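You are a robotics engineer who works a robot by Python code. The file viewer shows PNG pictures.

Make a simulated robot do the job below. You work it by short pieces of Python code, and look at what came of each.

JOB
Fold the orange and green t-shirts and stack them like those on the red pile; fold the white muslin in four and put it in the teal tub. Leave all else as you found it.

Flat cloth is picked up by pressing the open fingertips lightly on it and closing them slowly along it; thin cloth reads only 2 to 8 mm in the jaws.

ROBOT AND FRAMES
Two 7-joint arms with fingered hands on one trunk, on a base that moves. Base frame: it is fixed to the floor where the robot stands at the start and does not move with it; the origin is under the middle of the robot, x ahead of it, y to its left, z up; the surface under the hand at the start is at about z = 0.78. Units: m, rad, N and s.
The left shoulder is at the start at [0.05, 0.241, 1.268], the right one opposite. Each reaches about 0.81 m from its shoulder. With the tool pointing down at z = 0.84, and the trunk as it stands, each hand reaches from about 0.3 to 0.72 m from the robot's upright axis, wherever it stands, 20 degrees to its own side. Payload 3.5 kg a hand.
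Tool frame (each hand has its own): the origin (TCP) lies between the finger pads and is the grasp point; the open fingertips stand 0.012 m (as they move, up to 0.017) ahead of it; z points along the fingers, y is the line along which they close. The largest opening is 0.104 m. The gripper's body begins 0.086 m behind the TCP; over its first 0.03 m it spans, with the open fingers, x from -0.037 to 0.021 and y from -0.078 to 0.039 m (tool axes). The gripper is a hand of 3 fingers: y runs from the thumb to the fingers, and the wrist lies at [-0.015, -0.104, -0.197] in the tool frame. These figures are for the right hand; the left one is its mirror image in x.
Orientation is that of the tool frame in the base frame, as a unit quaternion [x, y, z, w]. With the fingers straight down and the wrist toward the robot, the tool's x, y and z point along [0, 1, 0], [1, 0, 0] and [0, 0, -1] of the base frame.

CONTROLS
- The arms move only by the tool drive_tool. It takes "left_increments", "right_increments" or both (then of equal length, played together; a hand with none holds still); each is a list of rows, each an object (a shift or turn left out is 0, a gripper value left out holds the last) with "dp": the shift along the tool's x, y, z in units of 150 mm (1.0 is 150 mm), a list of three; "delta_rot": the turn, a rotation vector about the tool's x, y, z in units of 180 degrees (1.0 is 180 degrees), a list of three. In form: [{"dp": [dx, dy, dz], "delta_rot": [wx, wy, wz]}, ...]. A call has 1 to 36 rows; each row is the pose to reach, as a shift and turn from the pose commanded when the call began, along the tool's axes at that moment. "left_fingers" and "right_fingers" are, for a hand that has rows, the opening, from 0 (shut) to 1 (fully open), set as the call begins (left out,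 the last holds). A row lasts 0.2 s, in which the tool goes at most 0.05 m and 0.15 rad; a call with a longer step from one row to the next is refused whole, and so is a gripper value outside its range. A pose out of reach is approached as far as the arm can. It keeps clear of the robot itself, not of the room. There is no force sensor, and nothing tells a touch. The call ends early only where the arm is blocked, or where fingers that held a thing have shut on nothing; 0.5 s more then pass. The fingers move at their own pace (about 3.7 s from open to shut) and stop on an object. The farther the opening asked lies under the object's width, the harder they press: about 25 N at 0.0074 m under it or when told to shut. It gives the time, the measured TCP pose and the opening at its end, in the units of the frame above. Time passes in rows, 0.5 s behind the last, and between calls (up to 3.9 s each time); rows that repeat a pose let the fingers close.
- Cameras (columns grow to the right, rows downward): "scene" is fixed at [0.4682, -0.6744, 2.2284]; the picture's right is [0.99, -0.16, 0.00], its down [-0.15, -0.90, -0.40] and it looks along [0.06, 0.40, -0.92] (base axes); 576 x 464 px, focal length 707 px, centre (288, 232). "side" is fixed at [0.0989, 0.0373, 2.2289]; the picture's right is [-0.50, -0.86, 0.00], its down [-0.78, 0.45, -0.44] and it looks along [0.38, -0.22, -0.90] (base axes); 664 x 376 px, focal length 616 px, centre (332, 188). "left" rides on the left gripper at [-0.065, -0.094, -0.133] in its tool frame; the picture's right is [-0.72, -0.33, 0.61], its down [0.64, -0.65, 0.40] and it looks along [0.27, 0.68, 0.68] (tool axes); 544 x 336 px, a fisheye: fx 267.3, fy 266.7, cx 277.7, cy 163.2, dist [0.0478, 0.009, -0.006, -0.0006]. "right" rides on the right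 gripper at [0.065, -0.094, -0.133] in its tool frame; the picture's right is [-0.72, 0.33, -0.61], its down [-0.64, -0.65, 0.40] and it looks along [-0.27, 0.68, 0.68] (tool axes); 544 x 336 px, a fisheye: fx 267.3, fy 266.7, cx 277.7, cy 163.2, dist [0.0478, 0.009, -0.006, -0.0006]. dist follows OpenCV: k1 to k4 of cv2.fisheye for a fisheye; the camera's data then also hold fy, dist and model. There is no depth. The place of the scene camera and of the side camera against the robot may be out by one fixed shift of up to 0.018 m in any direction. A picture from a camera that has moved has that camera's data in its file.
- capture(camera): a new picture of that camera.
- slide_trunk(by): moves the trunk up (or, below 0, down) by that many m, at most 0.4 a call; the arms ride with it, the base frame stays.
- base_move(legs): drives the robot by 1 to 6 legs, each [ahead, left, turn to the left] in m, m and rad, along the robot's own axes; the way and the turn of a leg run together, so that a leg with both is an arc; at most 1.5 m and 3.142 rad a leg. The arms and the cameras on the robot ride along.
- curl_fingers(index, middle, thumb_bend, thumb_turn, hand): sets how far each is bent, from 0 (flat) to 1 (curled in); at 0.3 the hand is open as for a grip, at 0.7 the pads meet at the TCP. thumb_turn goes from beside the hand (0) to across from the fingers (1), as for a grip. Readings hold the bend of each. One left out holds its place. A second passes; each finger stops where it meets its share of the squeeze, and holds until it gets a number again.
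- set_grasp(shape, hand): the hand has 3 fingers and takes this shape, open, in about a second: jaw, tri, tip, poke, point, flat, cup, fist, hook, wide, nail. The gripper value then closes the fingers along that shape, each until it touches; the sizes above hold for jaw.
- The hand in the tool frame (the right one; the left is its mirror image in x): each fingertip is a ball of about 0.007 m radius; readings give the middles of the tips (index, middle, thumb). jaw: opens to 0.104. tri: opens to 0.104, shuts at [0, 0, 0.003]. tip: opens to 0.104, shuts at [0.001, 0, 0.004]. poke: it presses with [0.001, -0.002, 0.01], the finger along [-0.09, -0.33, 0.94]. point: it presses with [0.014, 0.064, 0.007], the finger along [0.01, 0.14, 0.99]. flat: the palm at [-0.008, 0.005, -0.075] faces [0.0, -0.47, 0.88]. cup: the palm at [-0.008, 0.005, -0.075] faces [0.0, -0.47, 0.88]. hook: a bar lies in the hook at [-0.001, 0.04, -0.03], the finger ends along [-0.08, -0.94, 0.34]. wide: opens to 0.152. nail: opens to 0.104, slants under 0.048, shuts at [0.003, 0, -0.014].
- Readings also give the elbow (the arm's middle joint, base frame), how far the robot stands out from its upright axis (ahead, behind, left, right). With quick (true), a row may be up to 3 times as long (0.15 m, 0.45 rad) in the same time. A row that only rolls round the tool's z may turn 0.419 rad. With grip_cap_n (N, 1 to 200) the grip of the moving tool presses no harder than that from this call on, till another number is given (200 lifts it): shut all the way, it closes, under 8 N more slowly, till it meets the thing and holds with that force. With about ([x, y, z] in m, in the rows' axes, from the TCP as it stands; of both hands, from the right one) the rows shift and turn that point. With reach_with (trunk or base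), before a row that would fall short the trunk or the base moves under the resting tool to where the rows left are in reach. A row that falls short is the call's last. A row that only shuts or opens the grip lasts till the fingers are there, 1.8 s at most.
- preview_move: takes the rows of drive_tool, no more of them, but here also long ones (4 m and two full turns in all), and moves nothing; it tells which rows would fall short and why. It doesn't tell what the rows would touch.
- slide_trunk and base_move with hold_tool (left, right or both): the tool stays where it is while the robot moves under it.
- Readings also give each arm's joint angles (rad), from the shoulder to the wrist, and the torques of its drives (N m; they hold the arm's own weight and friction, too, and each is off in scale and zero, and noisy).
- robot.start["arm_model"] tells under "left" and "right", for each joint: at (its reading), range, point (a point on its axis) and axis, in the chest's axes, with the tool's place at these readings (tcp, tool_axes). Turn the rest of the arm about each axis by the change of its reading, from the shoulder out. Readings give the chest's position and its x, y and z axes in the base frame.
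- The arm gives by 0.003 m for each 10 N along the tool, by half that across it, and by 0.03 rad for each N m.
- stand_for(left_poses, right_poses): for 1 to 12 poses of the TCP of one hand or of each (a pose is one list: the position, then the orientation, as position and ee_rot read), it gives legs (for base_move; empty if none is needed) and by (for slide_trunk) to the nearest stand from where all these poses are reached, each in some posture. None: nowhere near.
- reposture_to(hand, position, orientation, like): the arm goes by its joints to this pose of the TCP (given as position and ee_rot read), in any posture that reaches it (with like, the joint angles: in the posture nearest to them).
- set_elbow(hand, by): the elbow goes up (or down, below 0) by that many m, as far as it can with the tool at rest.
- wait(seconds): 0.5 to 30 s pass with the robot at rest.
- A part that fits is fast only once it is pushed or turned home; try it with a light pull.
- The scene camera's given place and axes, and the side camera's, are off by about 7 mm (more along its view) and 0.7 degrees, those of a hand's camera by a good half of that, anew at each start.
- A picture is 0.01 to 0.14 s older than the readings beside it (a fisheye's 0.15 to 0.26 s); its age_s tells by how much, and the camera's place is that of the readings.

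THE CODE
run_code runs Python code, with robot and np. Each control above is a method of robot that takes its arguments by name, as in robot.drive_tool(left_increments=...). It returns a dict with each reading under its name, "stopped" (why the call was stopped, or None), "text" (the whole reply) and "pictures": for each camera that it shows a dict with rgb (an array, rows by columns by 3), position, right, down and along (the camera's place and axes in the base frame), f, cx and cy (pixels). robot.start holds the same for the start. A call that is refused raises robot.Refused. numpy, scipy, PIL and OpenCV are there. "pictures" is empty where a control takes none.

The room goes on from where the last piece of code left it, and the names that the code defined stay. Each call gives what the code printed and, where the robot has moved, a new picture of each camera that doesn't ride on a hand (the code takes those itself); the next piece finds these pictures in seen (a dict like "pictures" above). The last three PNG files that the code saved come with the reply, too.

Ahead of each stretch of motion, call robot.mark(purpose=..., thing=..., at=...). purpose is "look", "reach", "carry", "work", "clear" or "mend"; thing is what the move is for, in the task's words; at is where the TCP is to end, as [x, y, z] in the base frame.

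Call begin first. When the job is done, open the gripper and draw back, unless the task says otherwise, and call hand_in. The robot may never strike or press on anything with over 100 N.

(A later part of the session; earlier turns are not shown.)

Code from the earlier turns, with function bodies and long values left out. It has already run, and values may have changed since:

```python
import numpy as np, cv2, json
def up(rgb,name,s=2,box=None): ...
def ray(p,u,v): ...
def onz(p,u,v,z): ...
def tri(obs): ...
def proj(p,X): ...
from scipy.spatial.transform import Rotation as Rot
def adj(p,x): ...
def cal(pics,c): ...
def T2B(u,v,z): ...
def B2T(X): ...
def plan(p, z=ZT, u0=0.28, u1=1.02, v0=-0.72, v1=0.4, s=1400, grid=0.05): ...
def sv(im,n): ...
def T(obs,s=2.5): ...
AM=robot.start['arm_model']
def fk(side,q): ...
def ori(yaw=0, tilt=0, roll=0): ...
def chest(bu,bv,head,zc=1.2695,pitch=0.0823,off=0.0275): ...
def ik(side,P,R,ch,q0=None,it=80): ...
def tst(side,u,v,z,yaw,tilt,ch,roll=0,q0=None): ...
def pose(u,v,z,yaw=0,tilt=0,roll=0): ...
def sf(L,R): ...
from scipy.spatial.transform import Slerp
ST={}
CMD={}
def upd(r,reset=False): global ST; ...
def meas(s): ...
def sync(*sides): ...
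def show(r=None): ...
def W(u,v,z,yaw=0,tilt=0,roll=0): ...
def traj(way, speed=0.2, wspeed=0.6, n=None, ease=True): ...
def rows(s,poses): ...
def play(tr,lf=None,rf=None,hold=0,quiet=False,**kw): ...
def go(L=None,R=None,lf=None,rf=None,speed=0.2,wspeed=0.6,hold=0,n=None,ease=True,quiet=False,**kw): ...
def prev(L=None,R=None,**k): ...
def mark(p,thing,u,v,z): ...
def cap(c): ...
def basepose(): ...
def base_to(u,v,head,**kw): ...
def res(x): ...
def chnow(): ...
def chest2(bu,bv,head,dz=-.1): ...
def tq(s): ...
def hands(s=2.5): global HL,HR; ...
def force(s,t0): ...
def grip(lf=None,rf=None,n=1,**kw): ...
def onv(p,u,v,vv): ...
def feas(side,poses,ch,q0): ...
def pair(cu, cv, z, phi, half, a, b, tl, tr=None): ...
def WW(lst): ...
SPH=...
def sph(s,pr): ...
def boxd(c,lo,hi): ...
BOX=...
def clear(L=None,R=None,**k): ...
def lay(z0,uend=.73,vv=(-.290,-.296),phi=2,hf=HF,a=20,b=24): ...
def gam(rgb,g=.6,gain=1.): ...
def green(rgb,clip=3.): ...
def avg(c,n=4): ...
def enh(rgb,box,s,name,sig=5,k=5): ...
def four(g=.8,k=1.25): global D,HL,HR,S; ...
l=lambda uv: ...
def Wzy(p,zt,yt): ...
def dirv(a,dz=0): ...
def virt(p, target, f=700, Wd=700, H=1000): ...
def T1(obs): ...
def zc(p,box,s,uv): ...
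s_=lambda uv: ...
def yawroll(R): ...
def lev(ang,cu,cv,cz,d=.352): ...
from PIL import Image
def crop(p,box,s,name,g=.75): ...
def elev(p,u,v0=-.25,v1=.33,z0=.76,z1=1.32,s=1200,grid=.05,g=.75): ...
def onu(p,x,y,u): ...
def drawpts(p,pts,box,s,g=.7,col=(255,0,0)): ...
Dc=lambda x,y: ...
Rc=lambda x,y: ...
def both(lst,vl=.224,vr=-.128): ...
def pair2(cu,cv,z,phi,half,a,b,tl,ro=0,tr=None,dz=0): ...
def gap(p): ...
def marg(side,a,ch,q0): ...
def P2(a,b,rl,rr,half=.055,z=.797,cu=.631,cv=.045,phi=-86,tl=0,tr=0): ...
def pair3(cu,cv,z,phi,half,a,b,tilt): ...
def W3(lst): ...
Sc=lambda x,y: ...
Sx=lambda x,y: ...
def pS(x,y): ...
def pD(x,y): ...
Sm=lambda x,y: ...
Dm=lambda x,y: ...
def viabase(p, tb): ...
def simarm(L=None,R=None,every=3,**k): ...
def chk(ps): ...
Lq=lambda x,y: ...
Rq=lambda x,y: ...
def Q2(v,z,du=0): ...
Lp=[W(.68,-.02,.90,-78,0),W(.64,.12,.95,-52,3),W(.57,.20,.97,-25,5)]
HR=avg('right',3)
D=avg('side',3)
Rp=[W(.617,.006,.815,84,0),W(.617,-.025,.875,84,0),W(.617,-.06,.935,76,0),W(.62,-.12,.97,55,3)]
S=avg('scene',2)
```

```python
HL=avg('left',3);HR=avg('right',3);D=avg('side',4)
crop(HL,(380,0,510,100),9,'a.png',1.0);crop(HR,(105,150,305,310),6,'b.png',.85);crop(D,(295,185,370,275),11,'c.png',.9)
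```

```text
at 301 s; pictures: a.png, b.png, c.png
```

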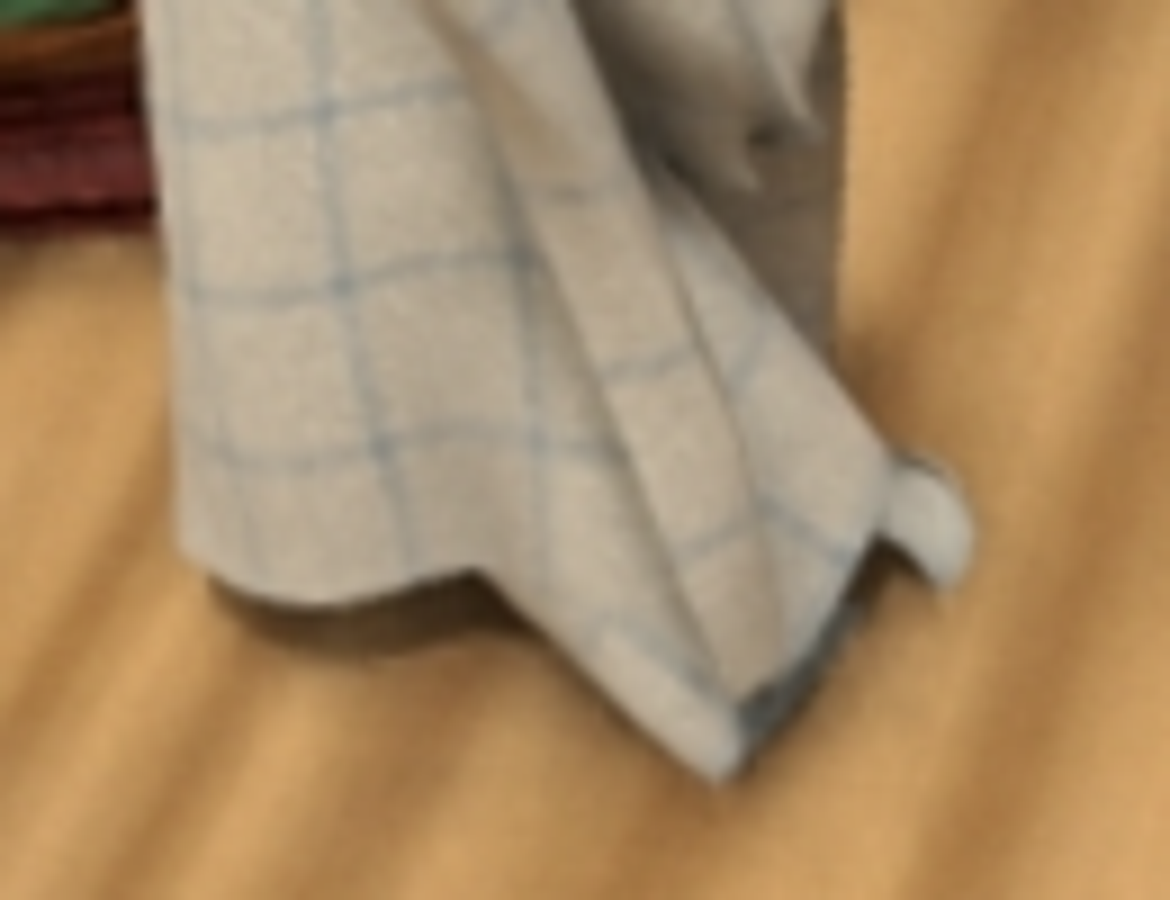

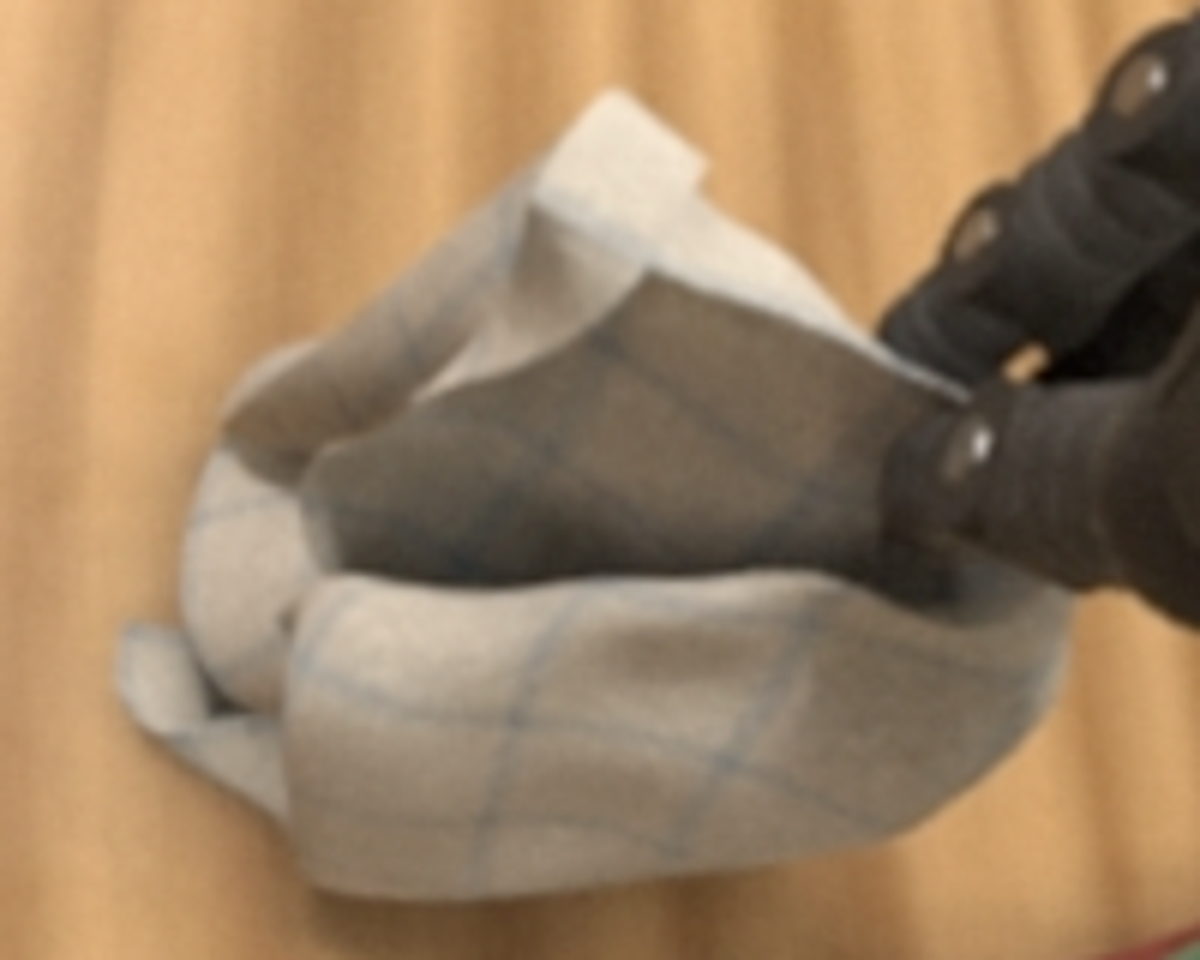

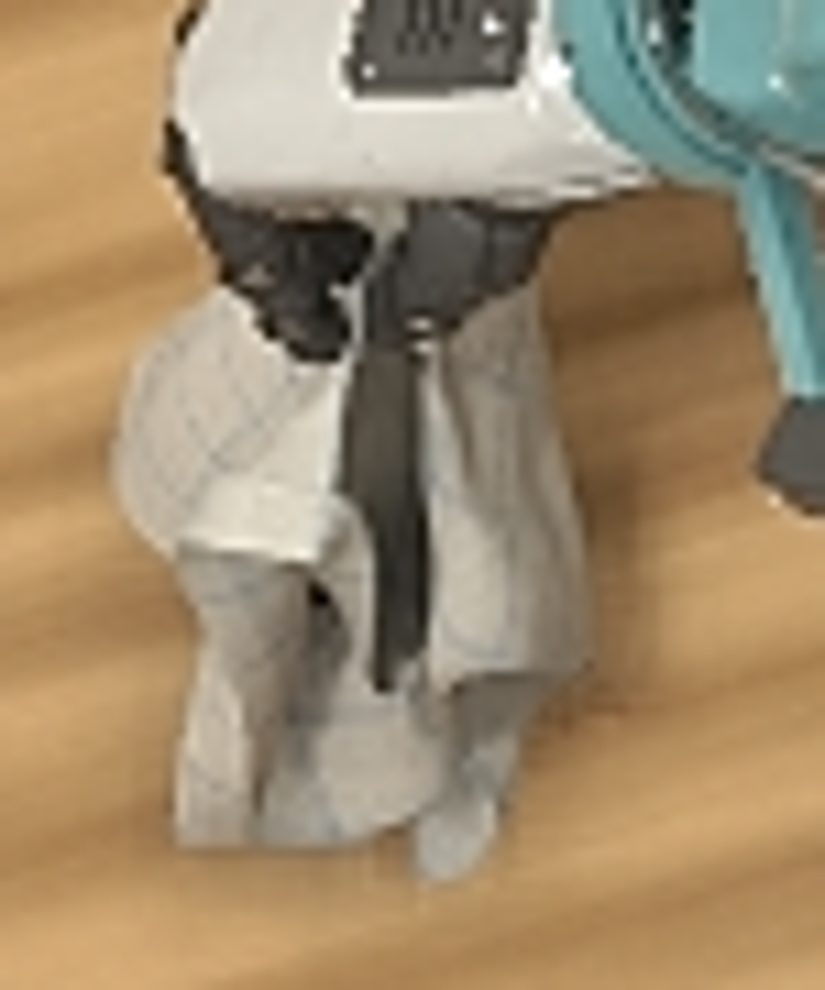

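```python
Rp=[W(.625,-.10,1.08,48,10),W(.645,-.06,1.19,36,24),W(.65,-.045,1.245,30,30)]
Lp=[W(.60,.19,.98,-12,5,-35),W(.625,.16,.985,2,2,-68),Wzy((.64,.125,.985),dirv(-75,.08),dirv(15))]
clear(Lp,Rp);prev(Lp,Rp);simarm(Lp,Rp,4)
```

```text
16 {'l bench': (0.023, 15)}
16 rows: every row is in reach
left fingertips at the last pose, as now bent (base frame): [[0.71, 0.01, 0.991], [0.712, 0.008, 0.974], [0.593, 0.002, 0.985]]
right fingertips at the last pose, as now bent (base frame): [[0.634, -0.152, 1.243], [0.641, -0.17, 1.243], [0.627, -0.165, 1.237]]
left 0.0 [ 1.54  1.26 -1.46  2.28  1.16 -0.77  0.98] elb [0.33 0.54 1.15] wr [0.5  0.32 1.14]
left 0.0 [ 1.28  1.29 -1.33  2.16  1.34 -0.4   1.03] elb [0.31 0.54 1.13] wr [0.51 0.35 1.09]
left 0.0 [ 0.74  1.16 -0.94  2.1   0.94 -0.13  1.54] elb [0.3  0.53 1.06] wr [0.51 0.34 1.02]
left 0.0 [ 0.24  0.69 -0.46  2.05  0.74 -0.1   1.54] elb [0.26 0.44 0.93] wr [0.49 0.29 0.95]
right 0.0 [ 1.78  0.96 -1.44  2.07  1.47 -0.95  0.29] elb [ 0.41 -0.45  1.18] wr [ 0.55 -0.22  1.22]
right 0.0 [ 1.83  0.89 -1.25  2.09  1.38 -1.07  0.54] elb [ 0.42 -0.44  1.2 ] wr [ 0.53 -0.2   1.29]
right 0.0 [ 1.92  0.78 -1.18  2.07  1.21 -1.15  0.8 ] elb [ 0.44 -0.42  1.22] wr [ 0.51 -0.17  1.34]
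right 0.0 [ 1.99  0.71 -1.16  2.05  1.13 -1.23  0.92] elb [ 0.44 -0.4   1.24] wr [ 0.49 -0.15  1.36]
at 305 s; pictures: scene, side
```

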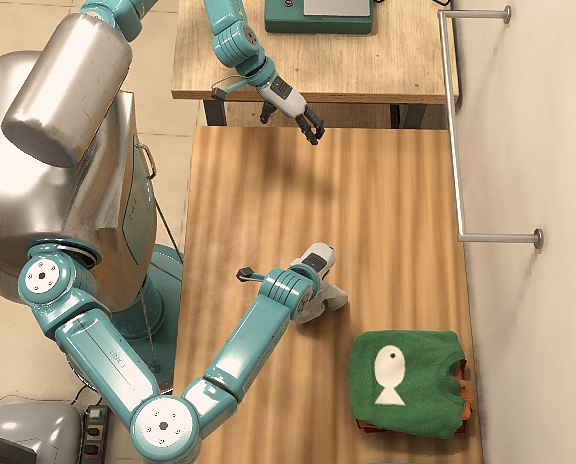

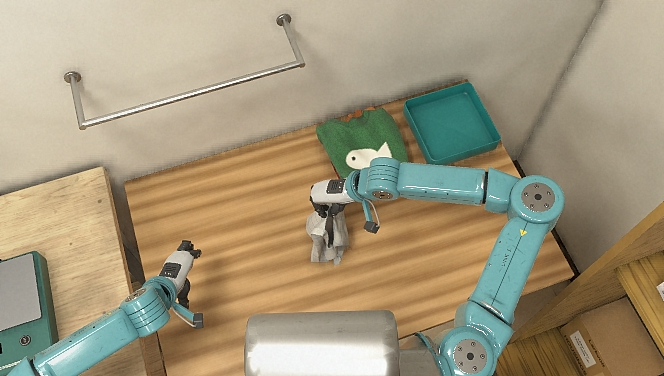

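```python
import inspect
show()
four(1.0,1)
```

```text
t 293.0 stopped None
  left T [0.5702 0.2001 0.9702] d [0.2 0.1 0.2] drot [-0.002 -0.001  0.003] open 0.0983 elb [0.36 0.52 1.18] q [ 1.86  1.15 -1.76  2.43  0.93 -1.03  1.04]
  right T [ 0.6203 -0.1198  0.9699] d [ 0.3  0.2 -0.1] drot [ 0.001  0.002 -0.001] open 0.0 elb [ 0.41 -0.45  1.2 ] q [ 1.93  0.94 -1.84  2.02  1.54 -0.74  0.15]
at 309 s; pictures: a.png, b.png
```

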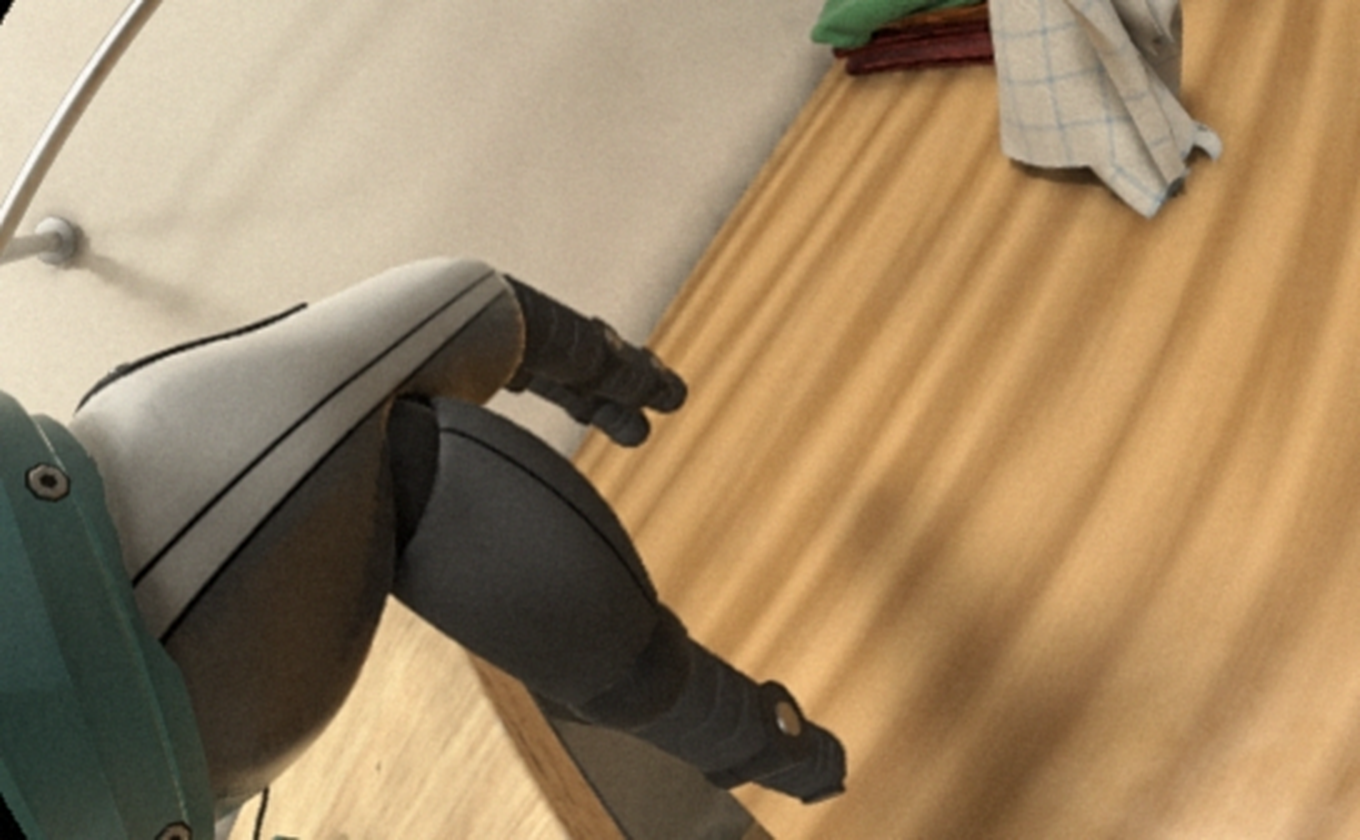

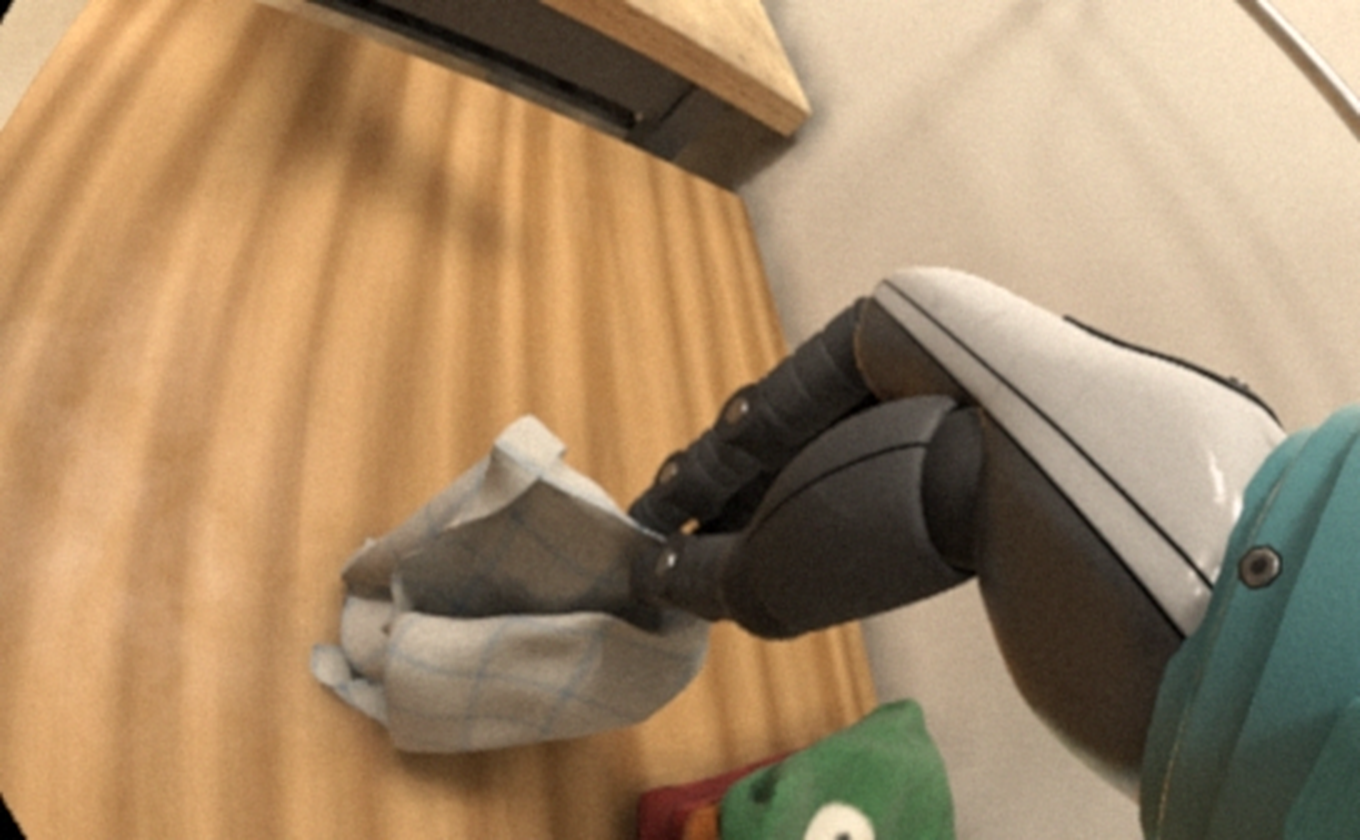

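```python
up(S['rgb'],'a.png',2.5);up(D['rgb'],'b.png',2.2);sv(plan(D,.79),'c.png')
print(BOX)
print(SPH)
```

```text
{'muslin': ((0.8, -0.07, 1.04), (0.87, 0.225, 1.235)), 'rail': ((0.826, -0.155, 1.21), (0.845, 0.3, 1.232)), 'bracket': ((0.826, -0.155, 1.21), (0.96, -0.135, 1.232)), 'wall': ((0.955, -2, 0), (2, 2, 3)), 'bench': ((0.3, 0.34, 0), (1, 2, 0.905))}
[[ 0.     0.03  -0.02   0.02 ]
 [ 0.     0.04  -0.055  0.022]
 [ 0.    -0.03  -0.02   0.014]
 [ 0.    -0.04  -0.06   0.022]
 [-0.005  0.015 -0.09   0.032]
 [-0.008 -0.02  -0.11   0.035]
 [-0.012 -0.05  -0.14   0.038]
 [-0.015 -0.08  -0.17   0.045]
 [-0.015 -0.104 -0.197  0.05 ]
 [ 0.068 -0.1   -0.142  0.023]
 [ 0.04  -0.09  -0.155  0.012]]
at 309 s; pictures: a.png, b.png, c.png
```

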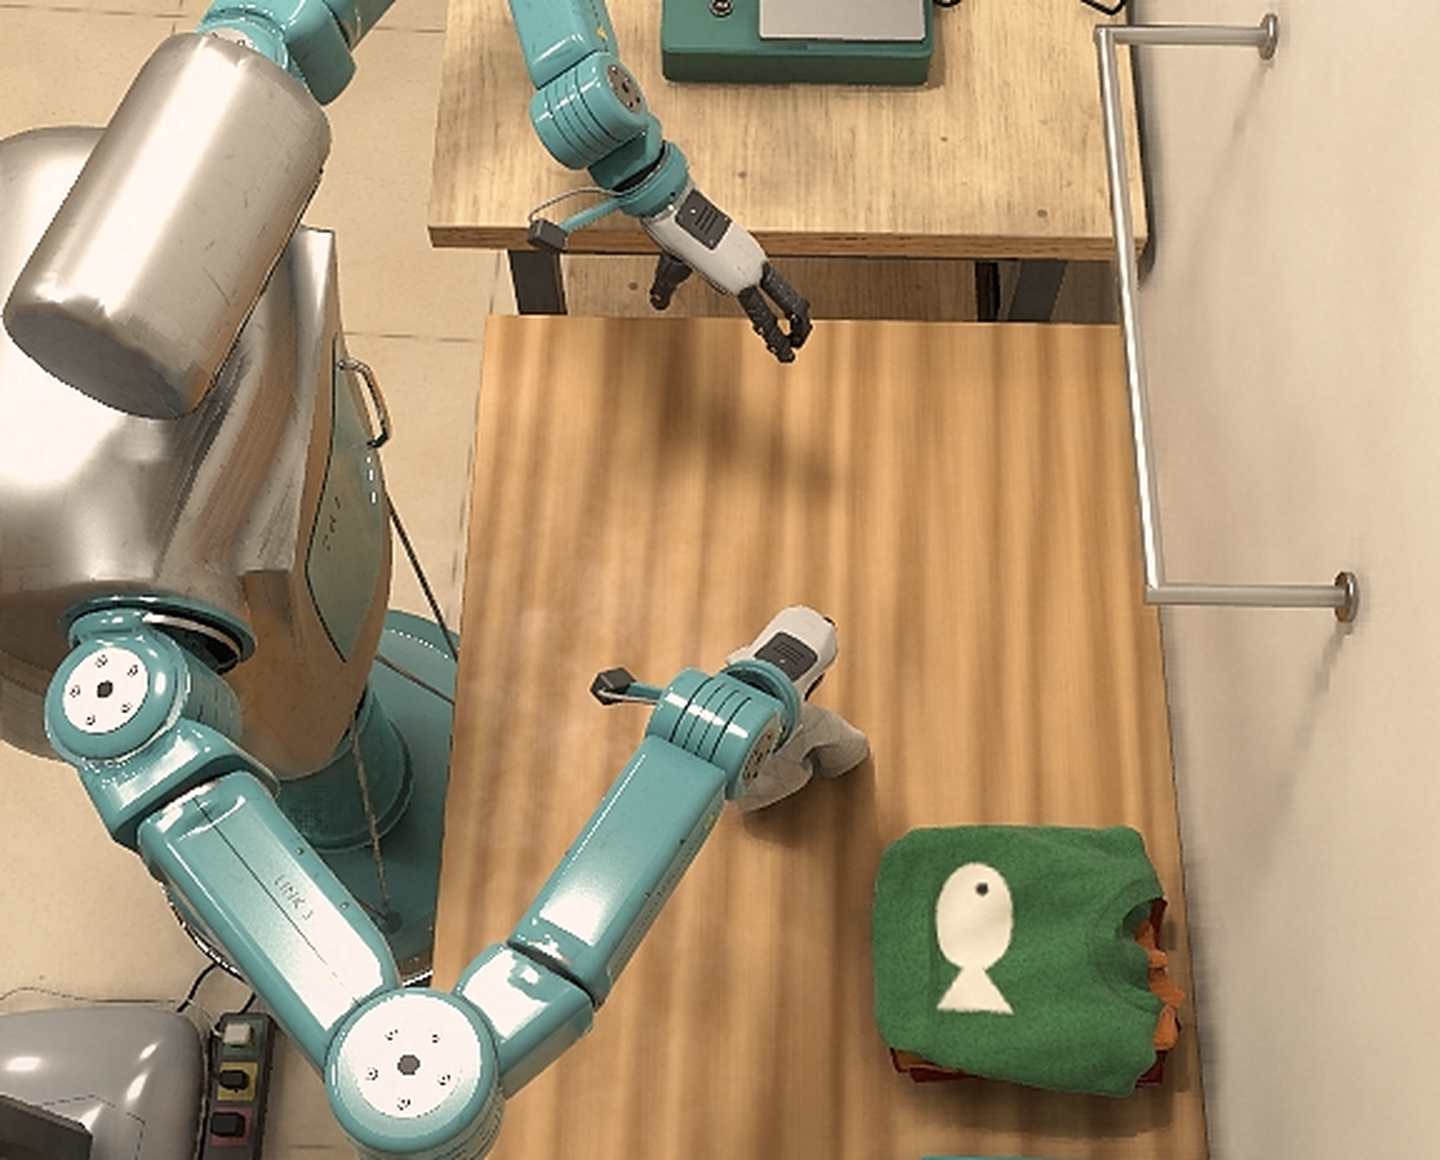

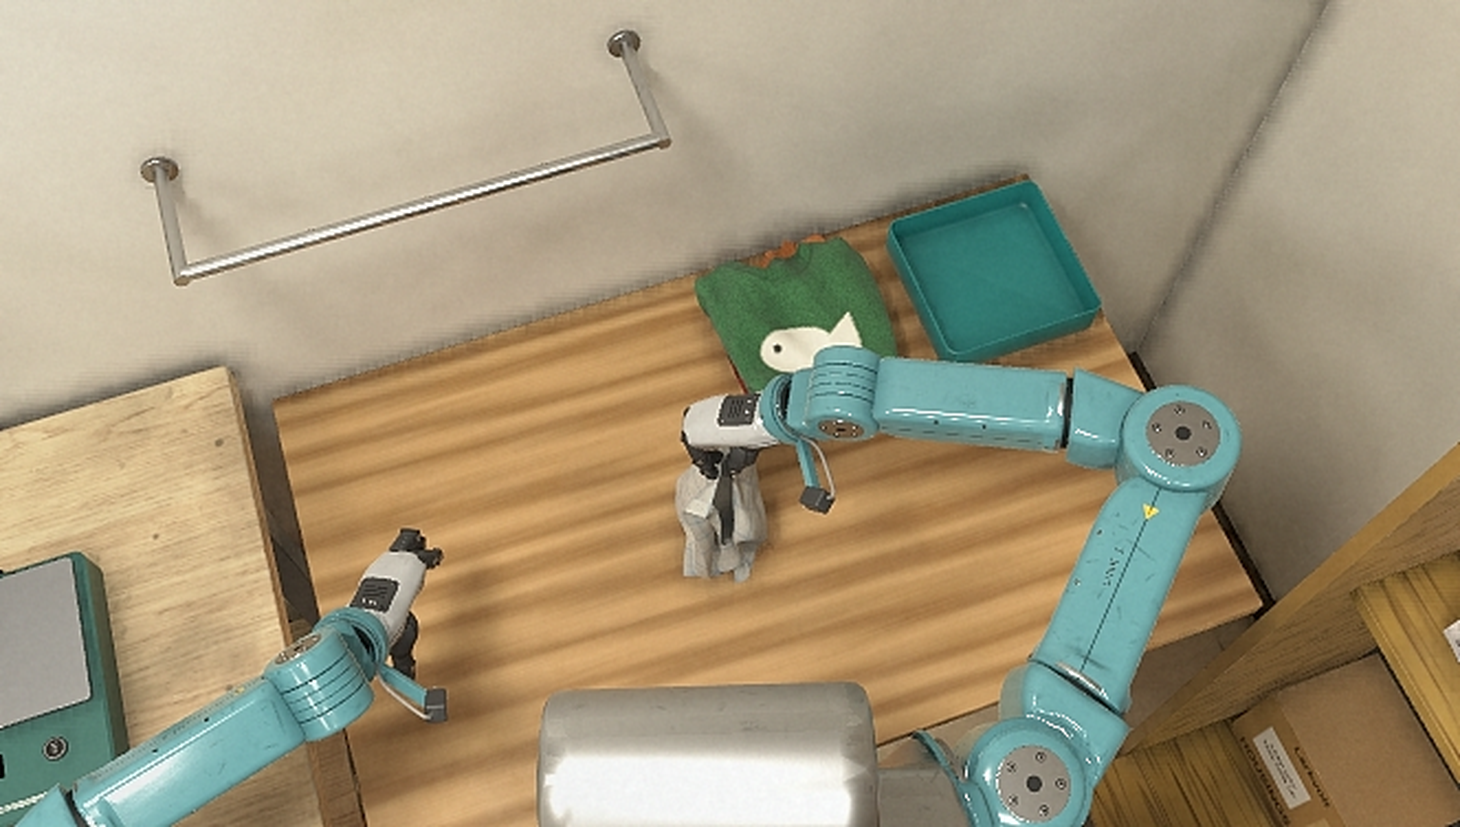

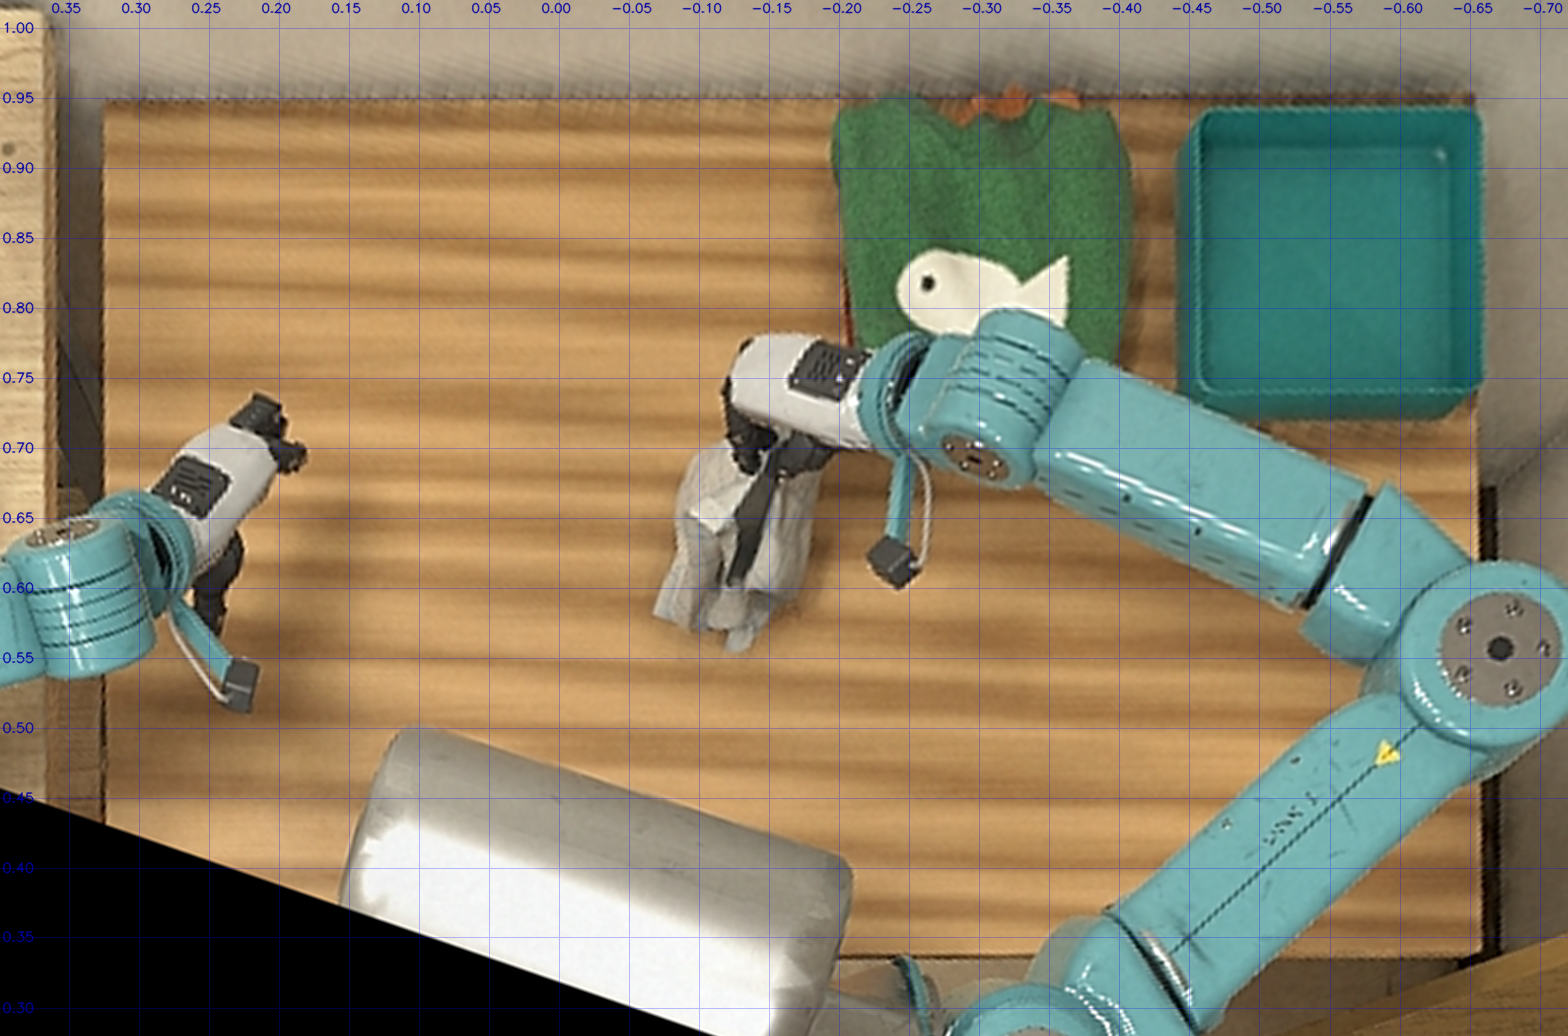

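```python
BOX.pop('muslin',None)
print(np.array(AM['left']['range']).round(2))
Rp=[W(.625,-.10,1.08,48,10),W(.645,-.07,1.19,36,24),W(.65,-.06,1.26,30,30)]
def mid(a,b,f): 
    return (a[0]*(1-f)+b[0]*f, Slerp([0,1],Rot.from_matrix([a[1],b[1]]))(f).as_matrix())
for (p,az,dz) in [((.64,.08,1.03),-75,-.2),((.63,.08,1.03),-65,-.25),((.63,.08,1.04),-70,-.35)]:
    E=Wzy(p,dirv(az,dz),dirv(az+90))
    Lp=[mid(CMD['left'],E,1/3),mid(CMD['left'],E,2/3),E]
    print(p,az,dz);simarm(Lp,None,every=5);clear(Lp,Rp)
simarm(None,Rp,every=4)
```

```text
[[-1.15  2.97]
 [-0.4   2.57]
 [-2.57  2.57]
 [ 0.03  2.51]
 [-2.86  2.86]
 [-2.01  2.01]
 [-3.    3.  ]]
(0.64, 0.08, 1.03) -75 -0.2
left 0.0 [ 1.46  1.19 -1.39  2.35  0.9  -0.8   1.32] elb [0.35 0.53 1.14] wr [0.48 0.29 1.14]
left 0.0 [ 1.01  1.08 -1.05  2.3   0.54 -0.61  1.87] elb [0.34 0.51 1.07] wr [0.49 0.28 1.09]
left 0.0 [ 0.55  0.73 -0.63  2.26  0.36 -0.65  1.96] elb [0.32 0.45 0.96] wr [0.49 0.24 1.05]
14 {}
(0.63, 0.08, 1.03) -65 -0.25
left 0.0 [ 1.44  1.19 -1.39  2.41  0.77 -0.88  1.45] elb [0.35 0.53 1.13] wr [0.47 0.28 1.14]
left 0.0001 [ 0.94  1.04 -1.01  2.41  0.33 -0.85  2.04] elb [0.35 0.51 1.06] wr [0.46 0.25 1.09]
left 0.0 [ 0.48  0.6  -0.61  2.39  0.09 -0.94  2.04] elb [0.31 0.42 0.93] wr [0.45 0.21 1.06]
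14 {}
(0.63, 0.08, 1.04) -70 -0.35
left 0.0 [ 1.47  1.17 -1.38  2.39  0.83 -0.89  1.42] elb [0.35 0.53 1.14] wr [0.48 0.27 1.14]
left 0.0 [ 1.03  1.02 -1.03  2.39  0.45 -0.86  2.01] elb [0.36 0.5  1.06] wr [0.47 0.25 1.11]
left 0.0 [ 0.7   0.76 -0.73  2.38  0.28 -0.96  2.08] elb [0.35 0.45 0.98] wr [0.47 0.22 1.09]
13 {}
right 0.0 [ 1.88  0.94 -1.39  2.09  1.46 -0.99  0.44] elb [ 0.41 -0.45  1.2 ] wr [ 0.54 -0.21  1.27]
right 0.0 [ 2.02  0.78 -1.2   2.04  1.22 -1.17  0.85] elb [ 0.43 -0.42  1.25] wr [ 0.5  -0.17  1.37]
right 0.0 [ 2.04  0.76 -1.18  2.02  1.2  -1.2   0.88] elb [ 0.43 -0.41  1.25] wr [ 0.49 -0.17  1.38]
at 309 s; pictures: none, as the robot has not moved
```

```python
mark('mend','white muslin',.62,-.12,1.07)
r=upd(robot.slide_trunk(by=0.10));sync('left','right');show();print(r['stopped'],chnow()[0])
Rp=[W(.63,-.10,1.17,48,8),W(.645,-.07,1.26,38,18),W(.65,-.055,1.31,32,26)]
for (p,az,dz) in [((.64,.09,1.07),-75,-.2),((.64,.09,1.06),-75,-.3)]:
    E=Wzy(p,dirv(az,dz),dirv(az+90))
    Lp=[mid(CMD['left'],E,1/3),mid(CMD['left'],E,2/3),E]
    print(p,az,dz);simarm(Lp,None,every=5);clear(Lp,Rp)
simarm(None,Rp,every=4);prev(Lp,Rp)
four(1,1)
```

```text
t 311.1 stopped None
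  left T [0.5704 0.2007 1.0687] d [0. 0. 0.] drot [0. 0. 0.] open 0.0983 elb [0.34 0.51 1.2 ] q [ 1.19  1.06 -1.09  2.33  0.95 -1.23  0.8 ]
  right T [ 0.6202 -0.1198  1.0691] d [0. 0. 0.] drot [0. 0. 0.] open 0.0 elb [ 0.39 -0.43  1.21] q [ 1.31  0.86 -1.15  1.91  1.39 -1.08  0.02]
None [ 0.165  -0.0111  1.2698]
(0.64, 0.09, 1.07) -75 -0.2
left 0.0 [ 1.01  1.09 -1.02  2.23  0.93 -0.86  1.1 ] elb [0.32 0.52 1.18] wr [0.49 0.29 1.22]
left 0.0 [ 0.65  0.95 -0.81  2.14  0.66 -0.56  1.54] elb [0.31 0.49 1.12] wr [0.49 0.28 1.15]
left 0.0 [ 0.35  0.63 -0.55  2.05  0.51 -0.47  1.65] elb [0.28 0.42 1.03] wr [0.49 0.25 1.09]
14 {}
(0.64, 0.09, 1.06) -75 -0.3
left 0.0 [ 1.    1.07 -1.02  2.23  0.89 -0.88  1.14] elb [0.33 0.51 1.18] wr [0.49 0.28 1.21]
left 0.0 [ 0.63  0.89 -0.79  2.13  0.59 -0.61  1.6 ] elb [0.31 0.48 1.1 ] wr [0.49 0.27 1.14]
left 0.0 [ 0.4   0.66 -0.6   2.07  0.47 -0.55  1.68] elb [0.29 0.43 1.04] wr [0.49 0.25 1.1 ]
13 {}
right 0.0 [ 1.55  0.8  -1.09  1.94  1.38 -1.19  0.34] elb [ 0.41 -0.42  1.26] wr [ 0.55 -0.2   1.37]
right 0.0 [ 1.77  0.7  -1.1   1.97  1.14 -1.21  0.76] elb [ 0.43 -0.4   1.31] wr [ 0.51 -0.16  1.44]
13 rows: every row is in reach
left fingertips at the last pose, as now bent (base frame): [[0.704, -0.027, 1.066], [0.705, -0.023, 1.05], [0.586, -0.033, 1.061]]
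right fingertips at the last pose, as now bent (base frame): [[0.633, -0.162, 1.309], [0.64, -0.18, 1.309], [0.625, -0.175, 1.303]]
at 312 s; pictures: scene, side, a.png, b.png
```

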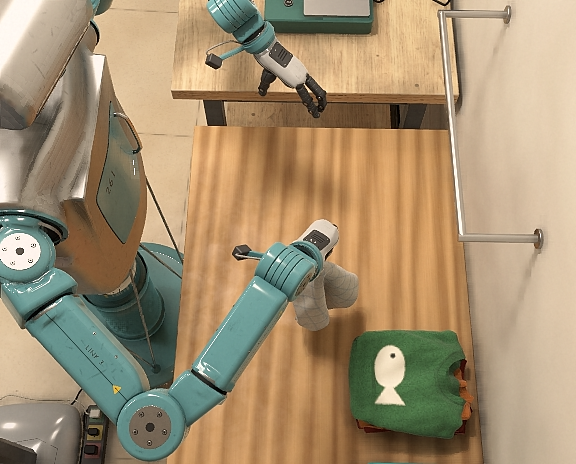

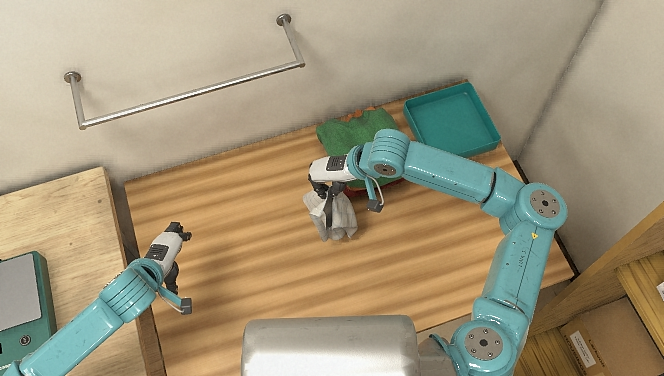

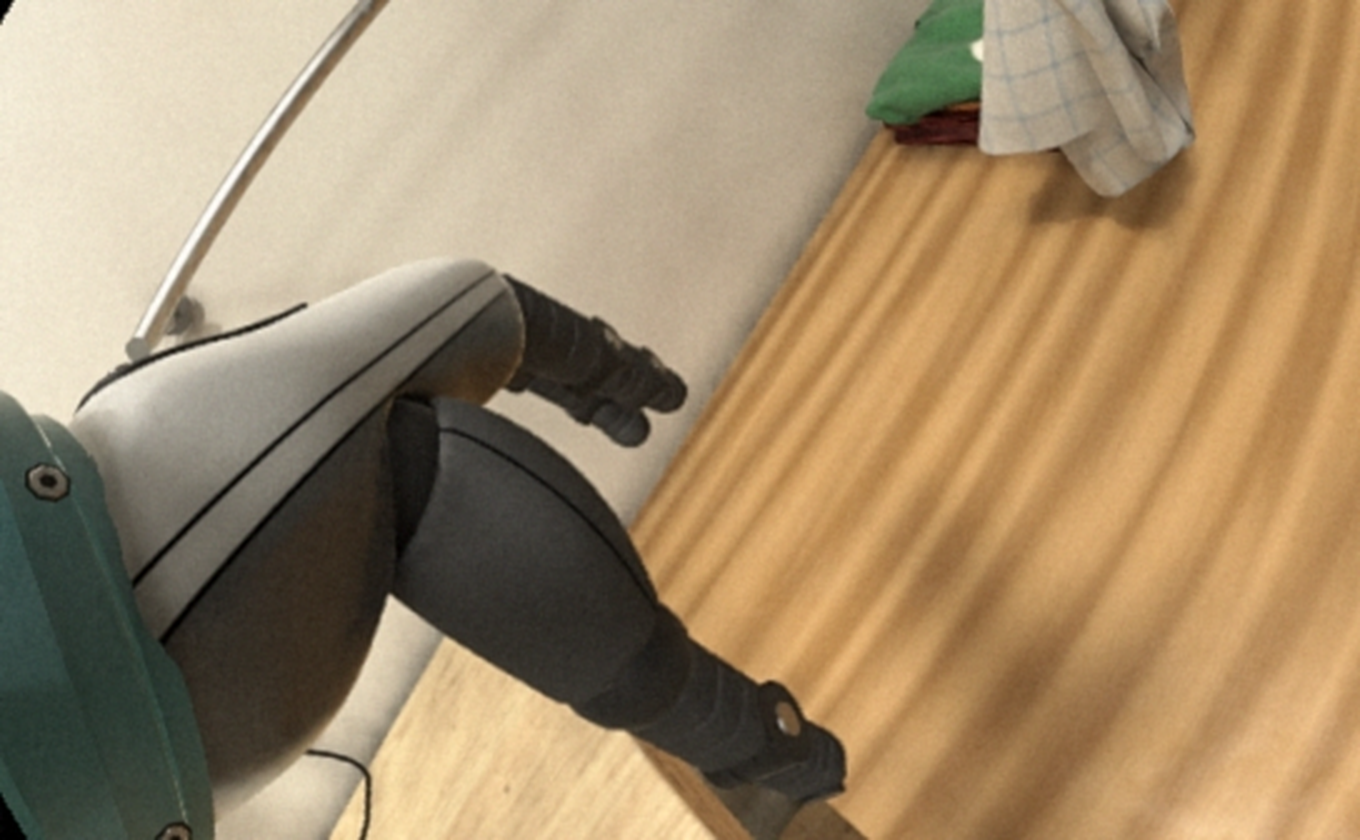

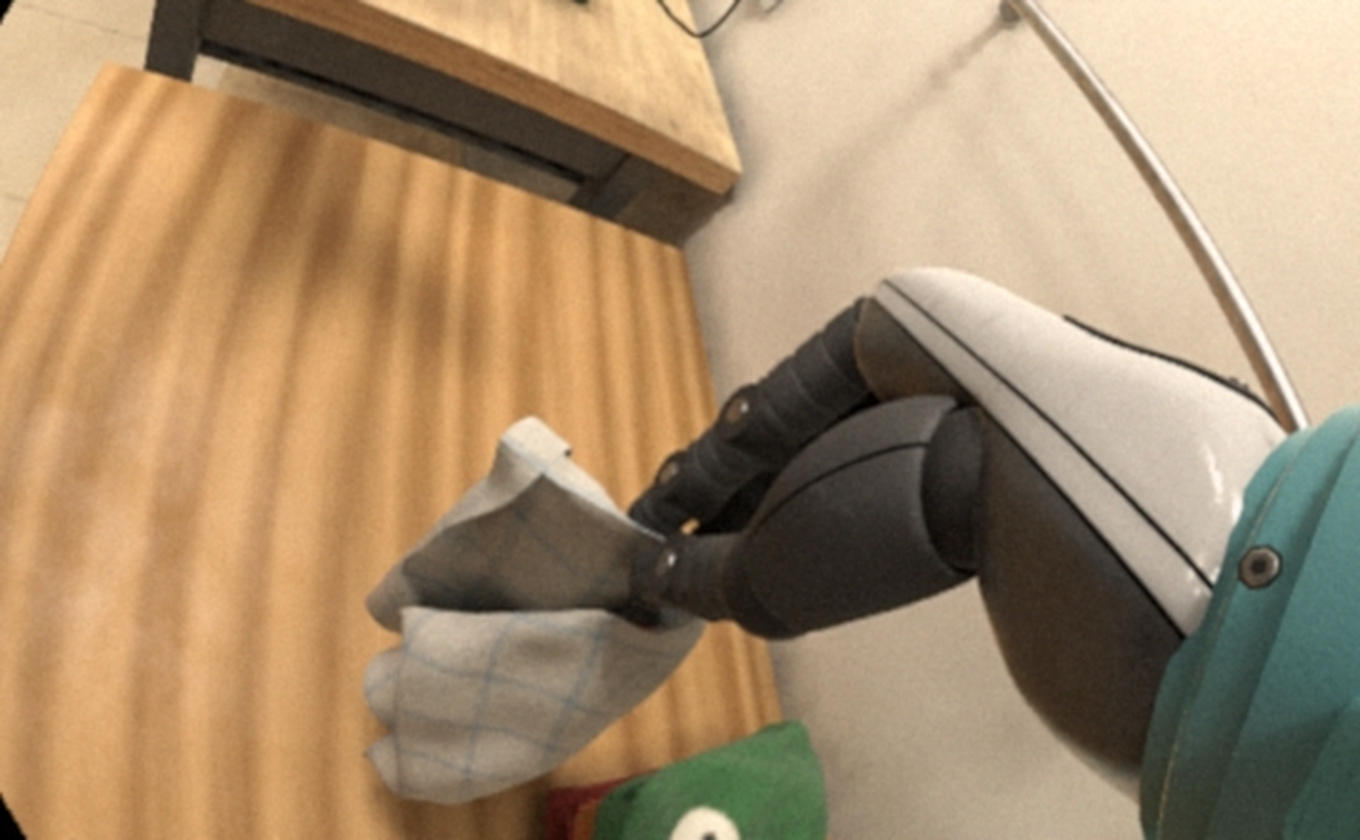

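```python
E=Wzy((.64,.095,1.075),dirv(-75,-.2),dirv(15))
Lp=[mid(CMD['left'],E,1/3),mid(CMD['left'],E,2/3),E]
Rp=[W(.63,-.10,1.17,50,8),W(.645,-.07,1.26,42,18),W(.65,-.055,1.305,38,24)]
mark('mend','white muslin',.64,.095,1.075)
go(Lp,Rp,lf=.7,speed=.16,wspeed=.55)
four(1,1)
sv(np.hstack([np.array(Image.fromarray(S['rgb'][100:340,200:440]).resize((840,840),Image.BICUBIC)),np.array(Image.fromarray(D['rgb'][80:320,180:420]).resize((840,840),Image.BICUBIC))]),'c.png')
```

```text
t 315.5 stopped None
  left T [0.6396 0.095  1.0764] d [-0.4 -0.   1.4] drot [-0.003 -0.002  0.003] open 0.0738 elb [0.28 0.44 1.05] q [ 0.41  0.7  -0.62  2.06  0.42 -0.44  1.81]
  right T [ 0.6506 -0.0556  1.3057] d [ 0.6 -0.6  0.7] drot [0.005 0.004 0.006] open 0.0 elb [ 0.43 -0.39  1.29] q [ 1.68  0.68 -0.99  1.9   1.23 -1.23  0.57]
at 316 s; pictures: scene, side, a.png, b.png, c.png
```

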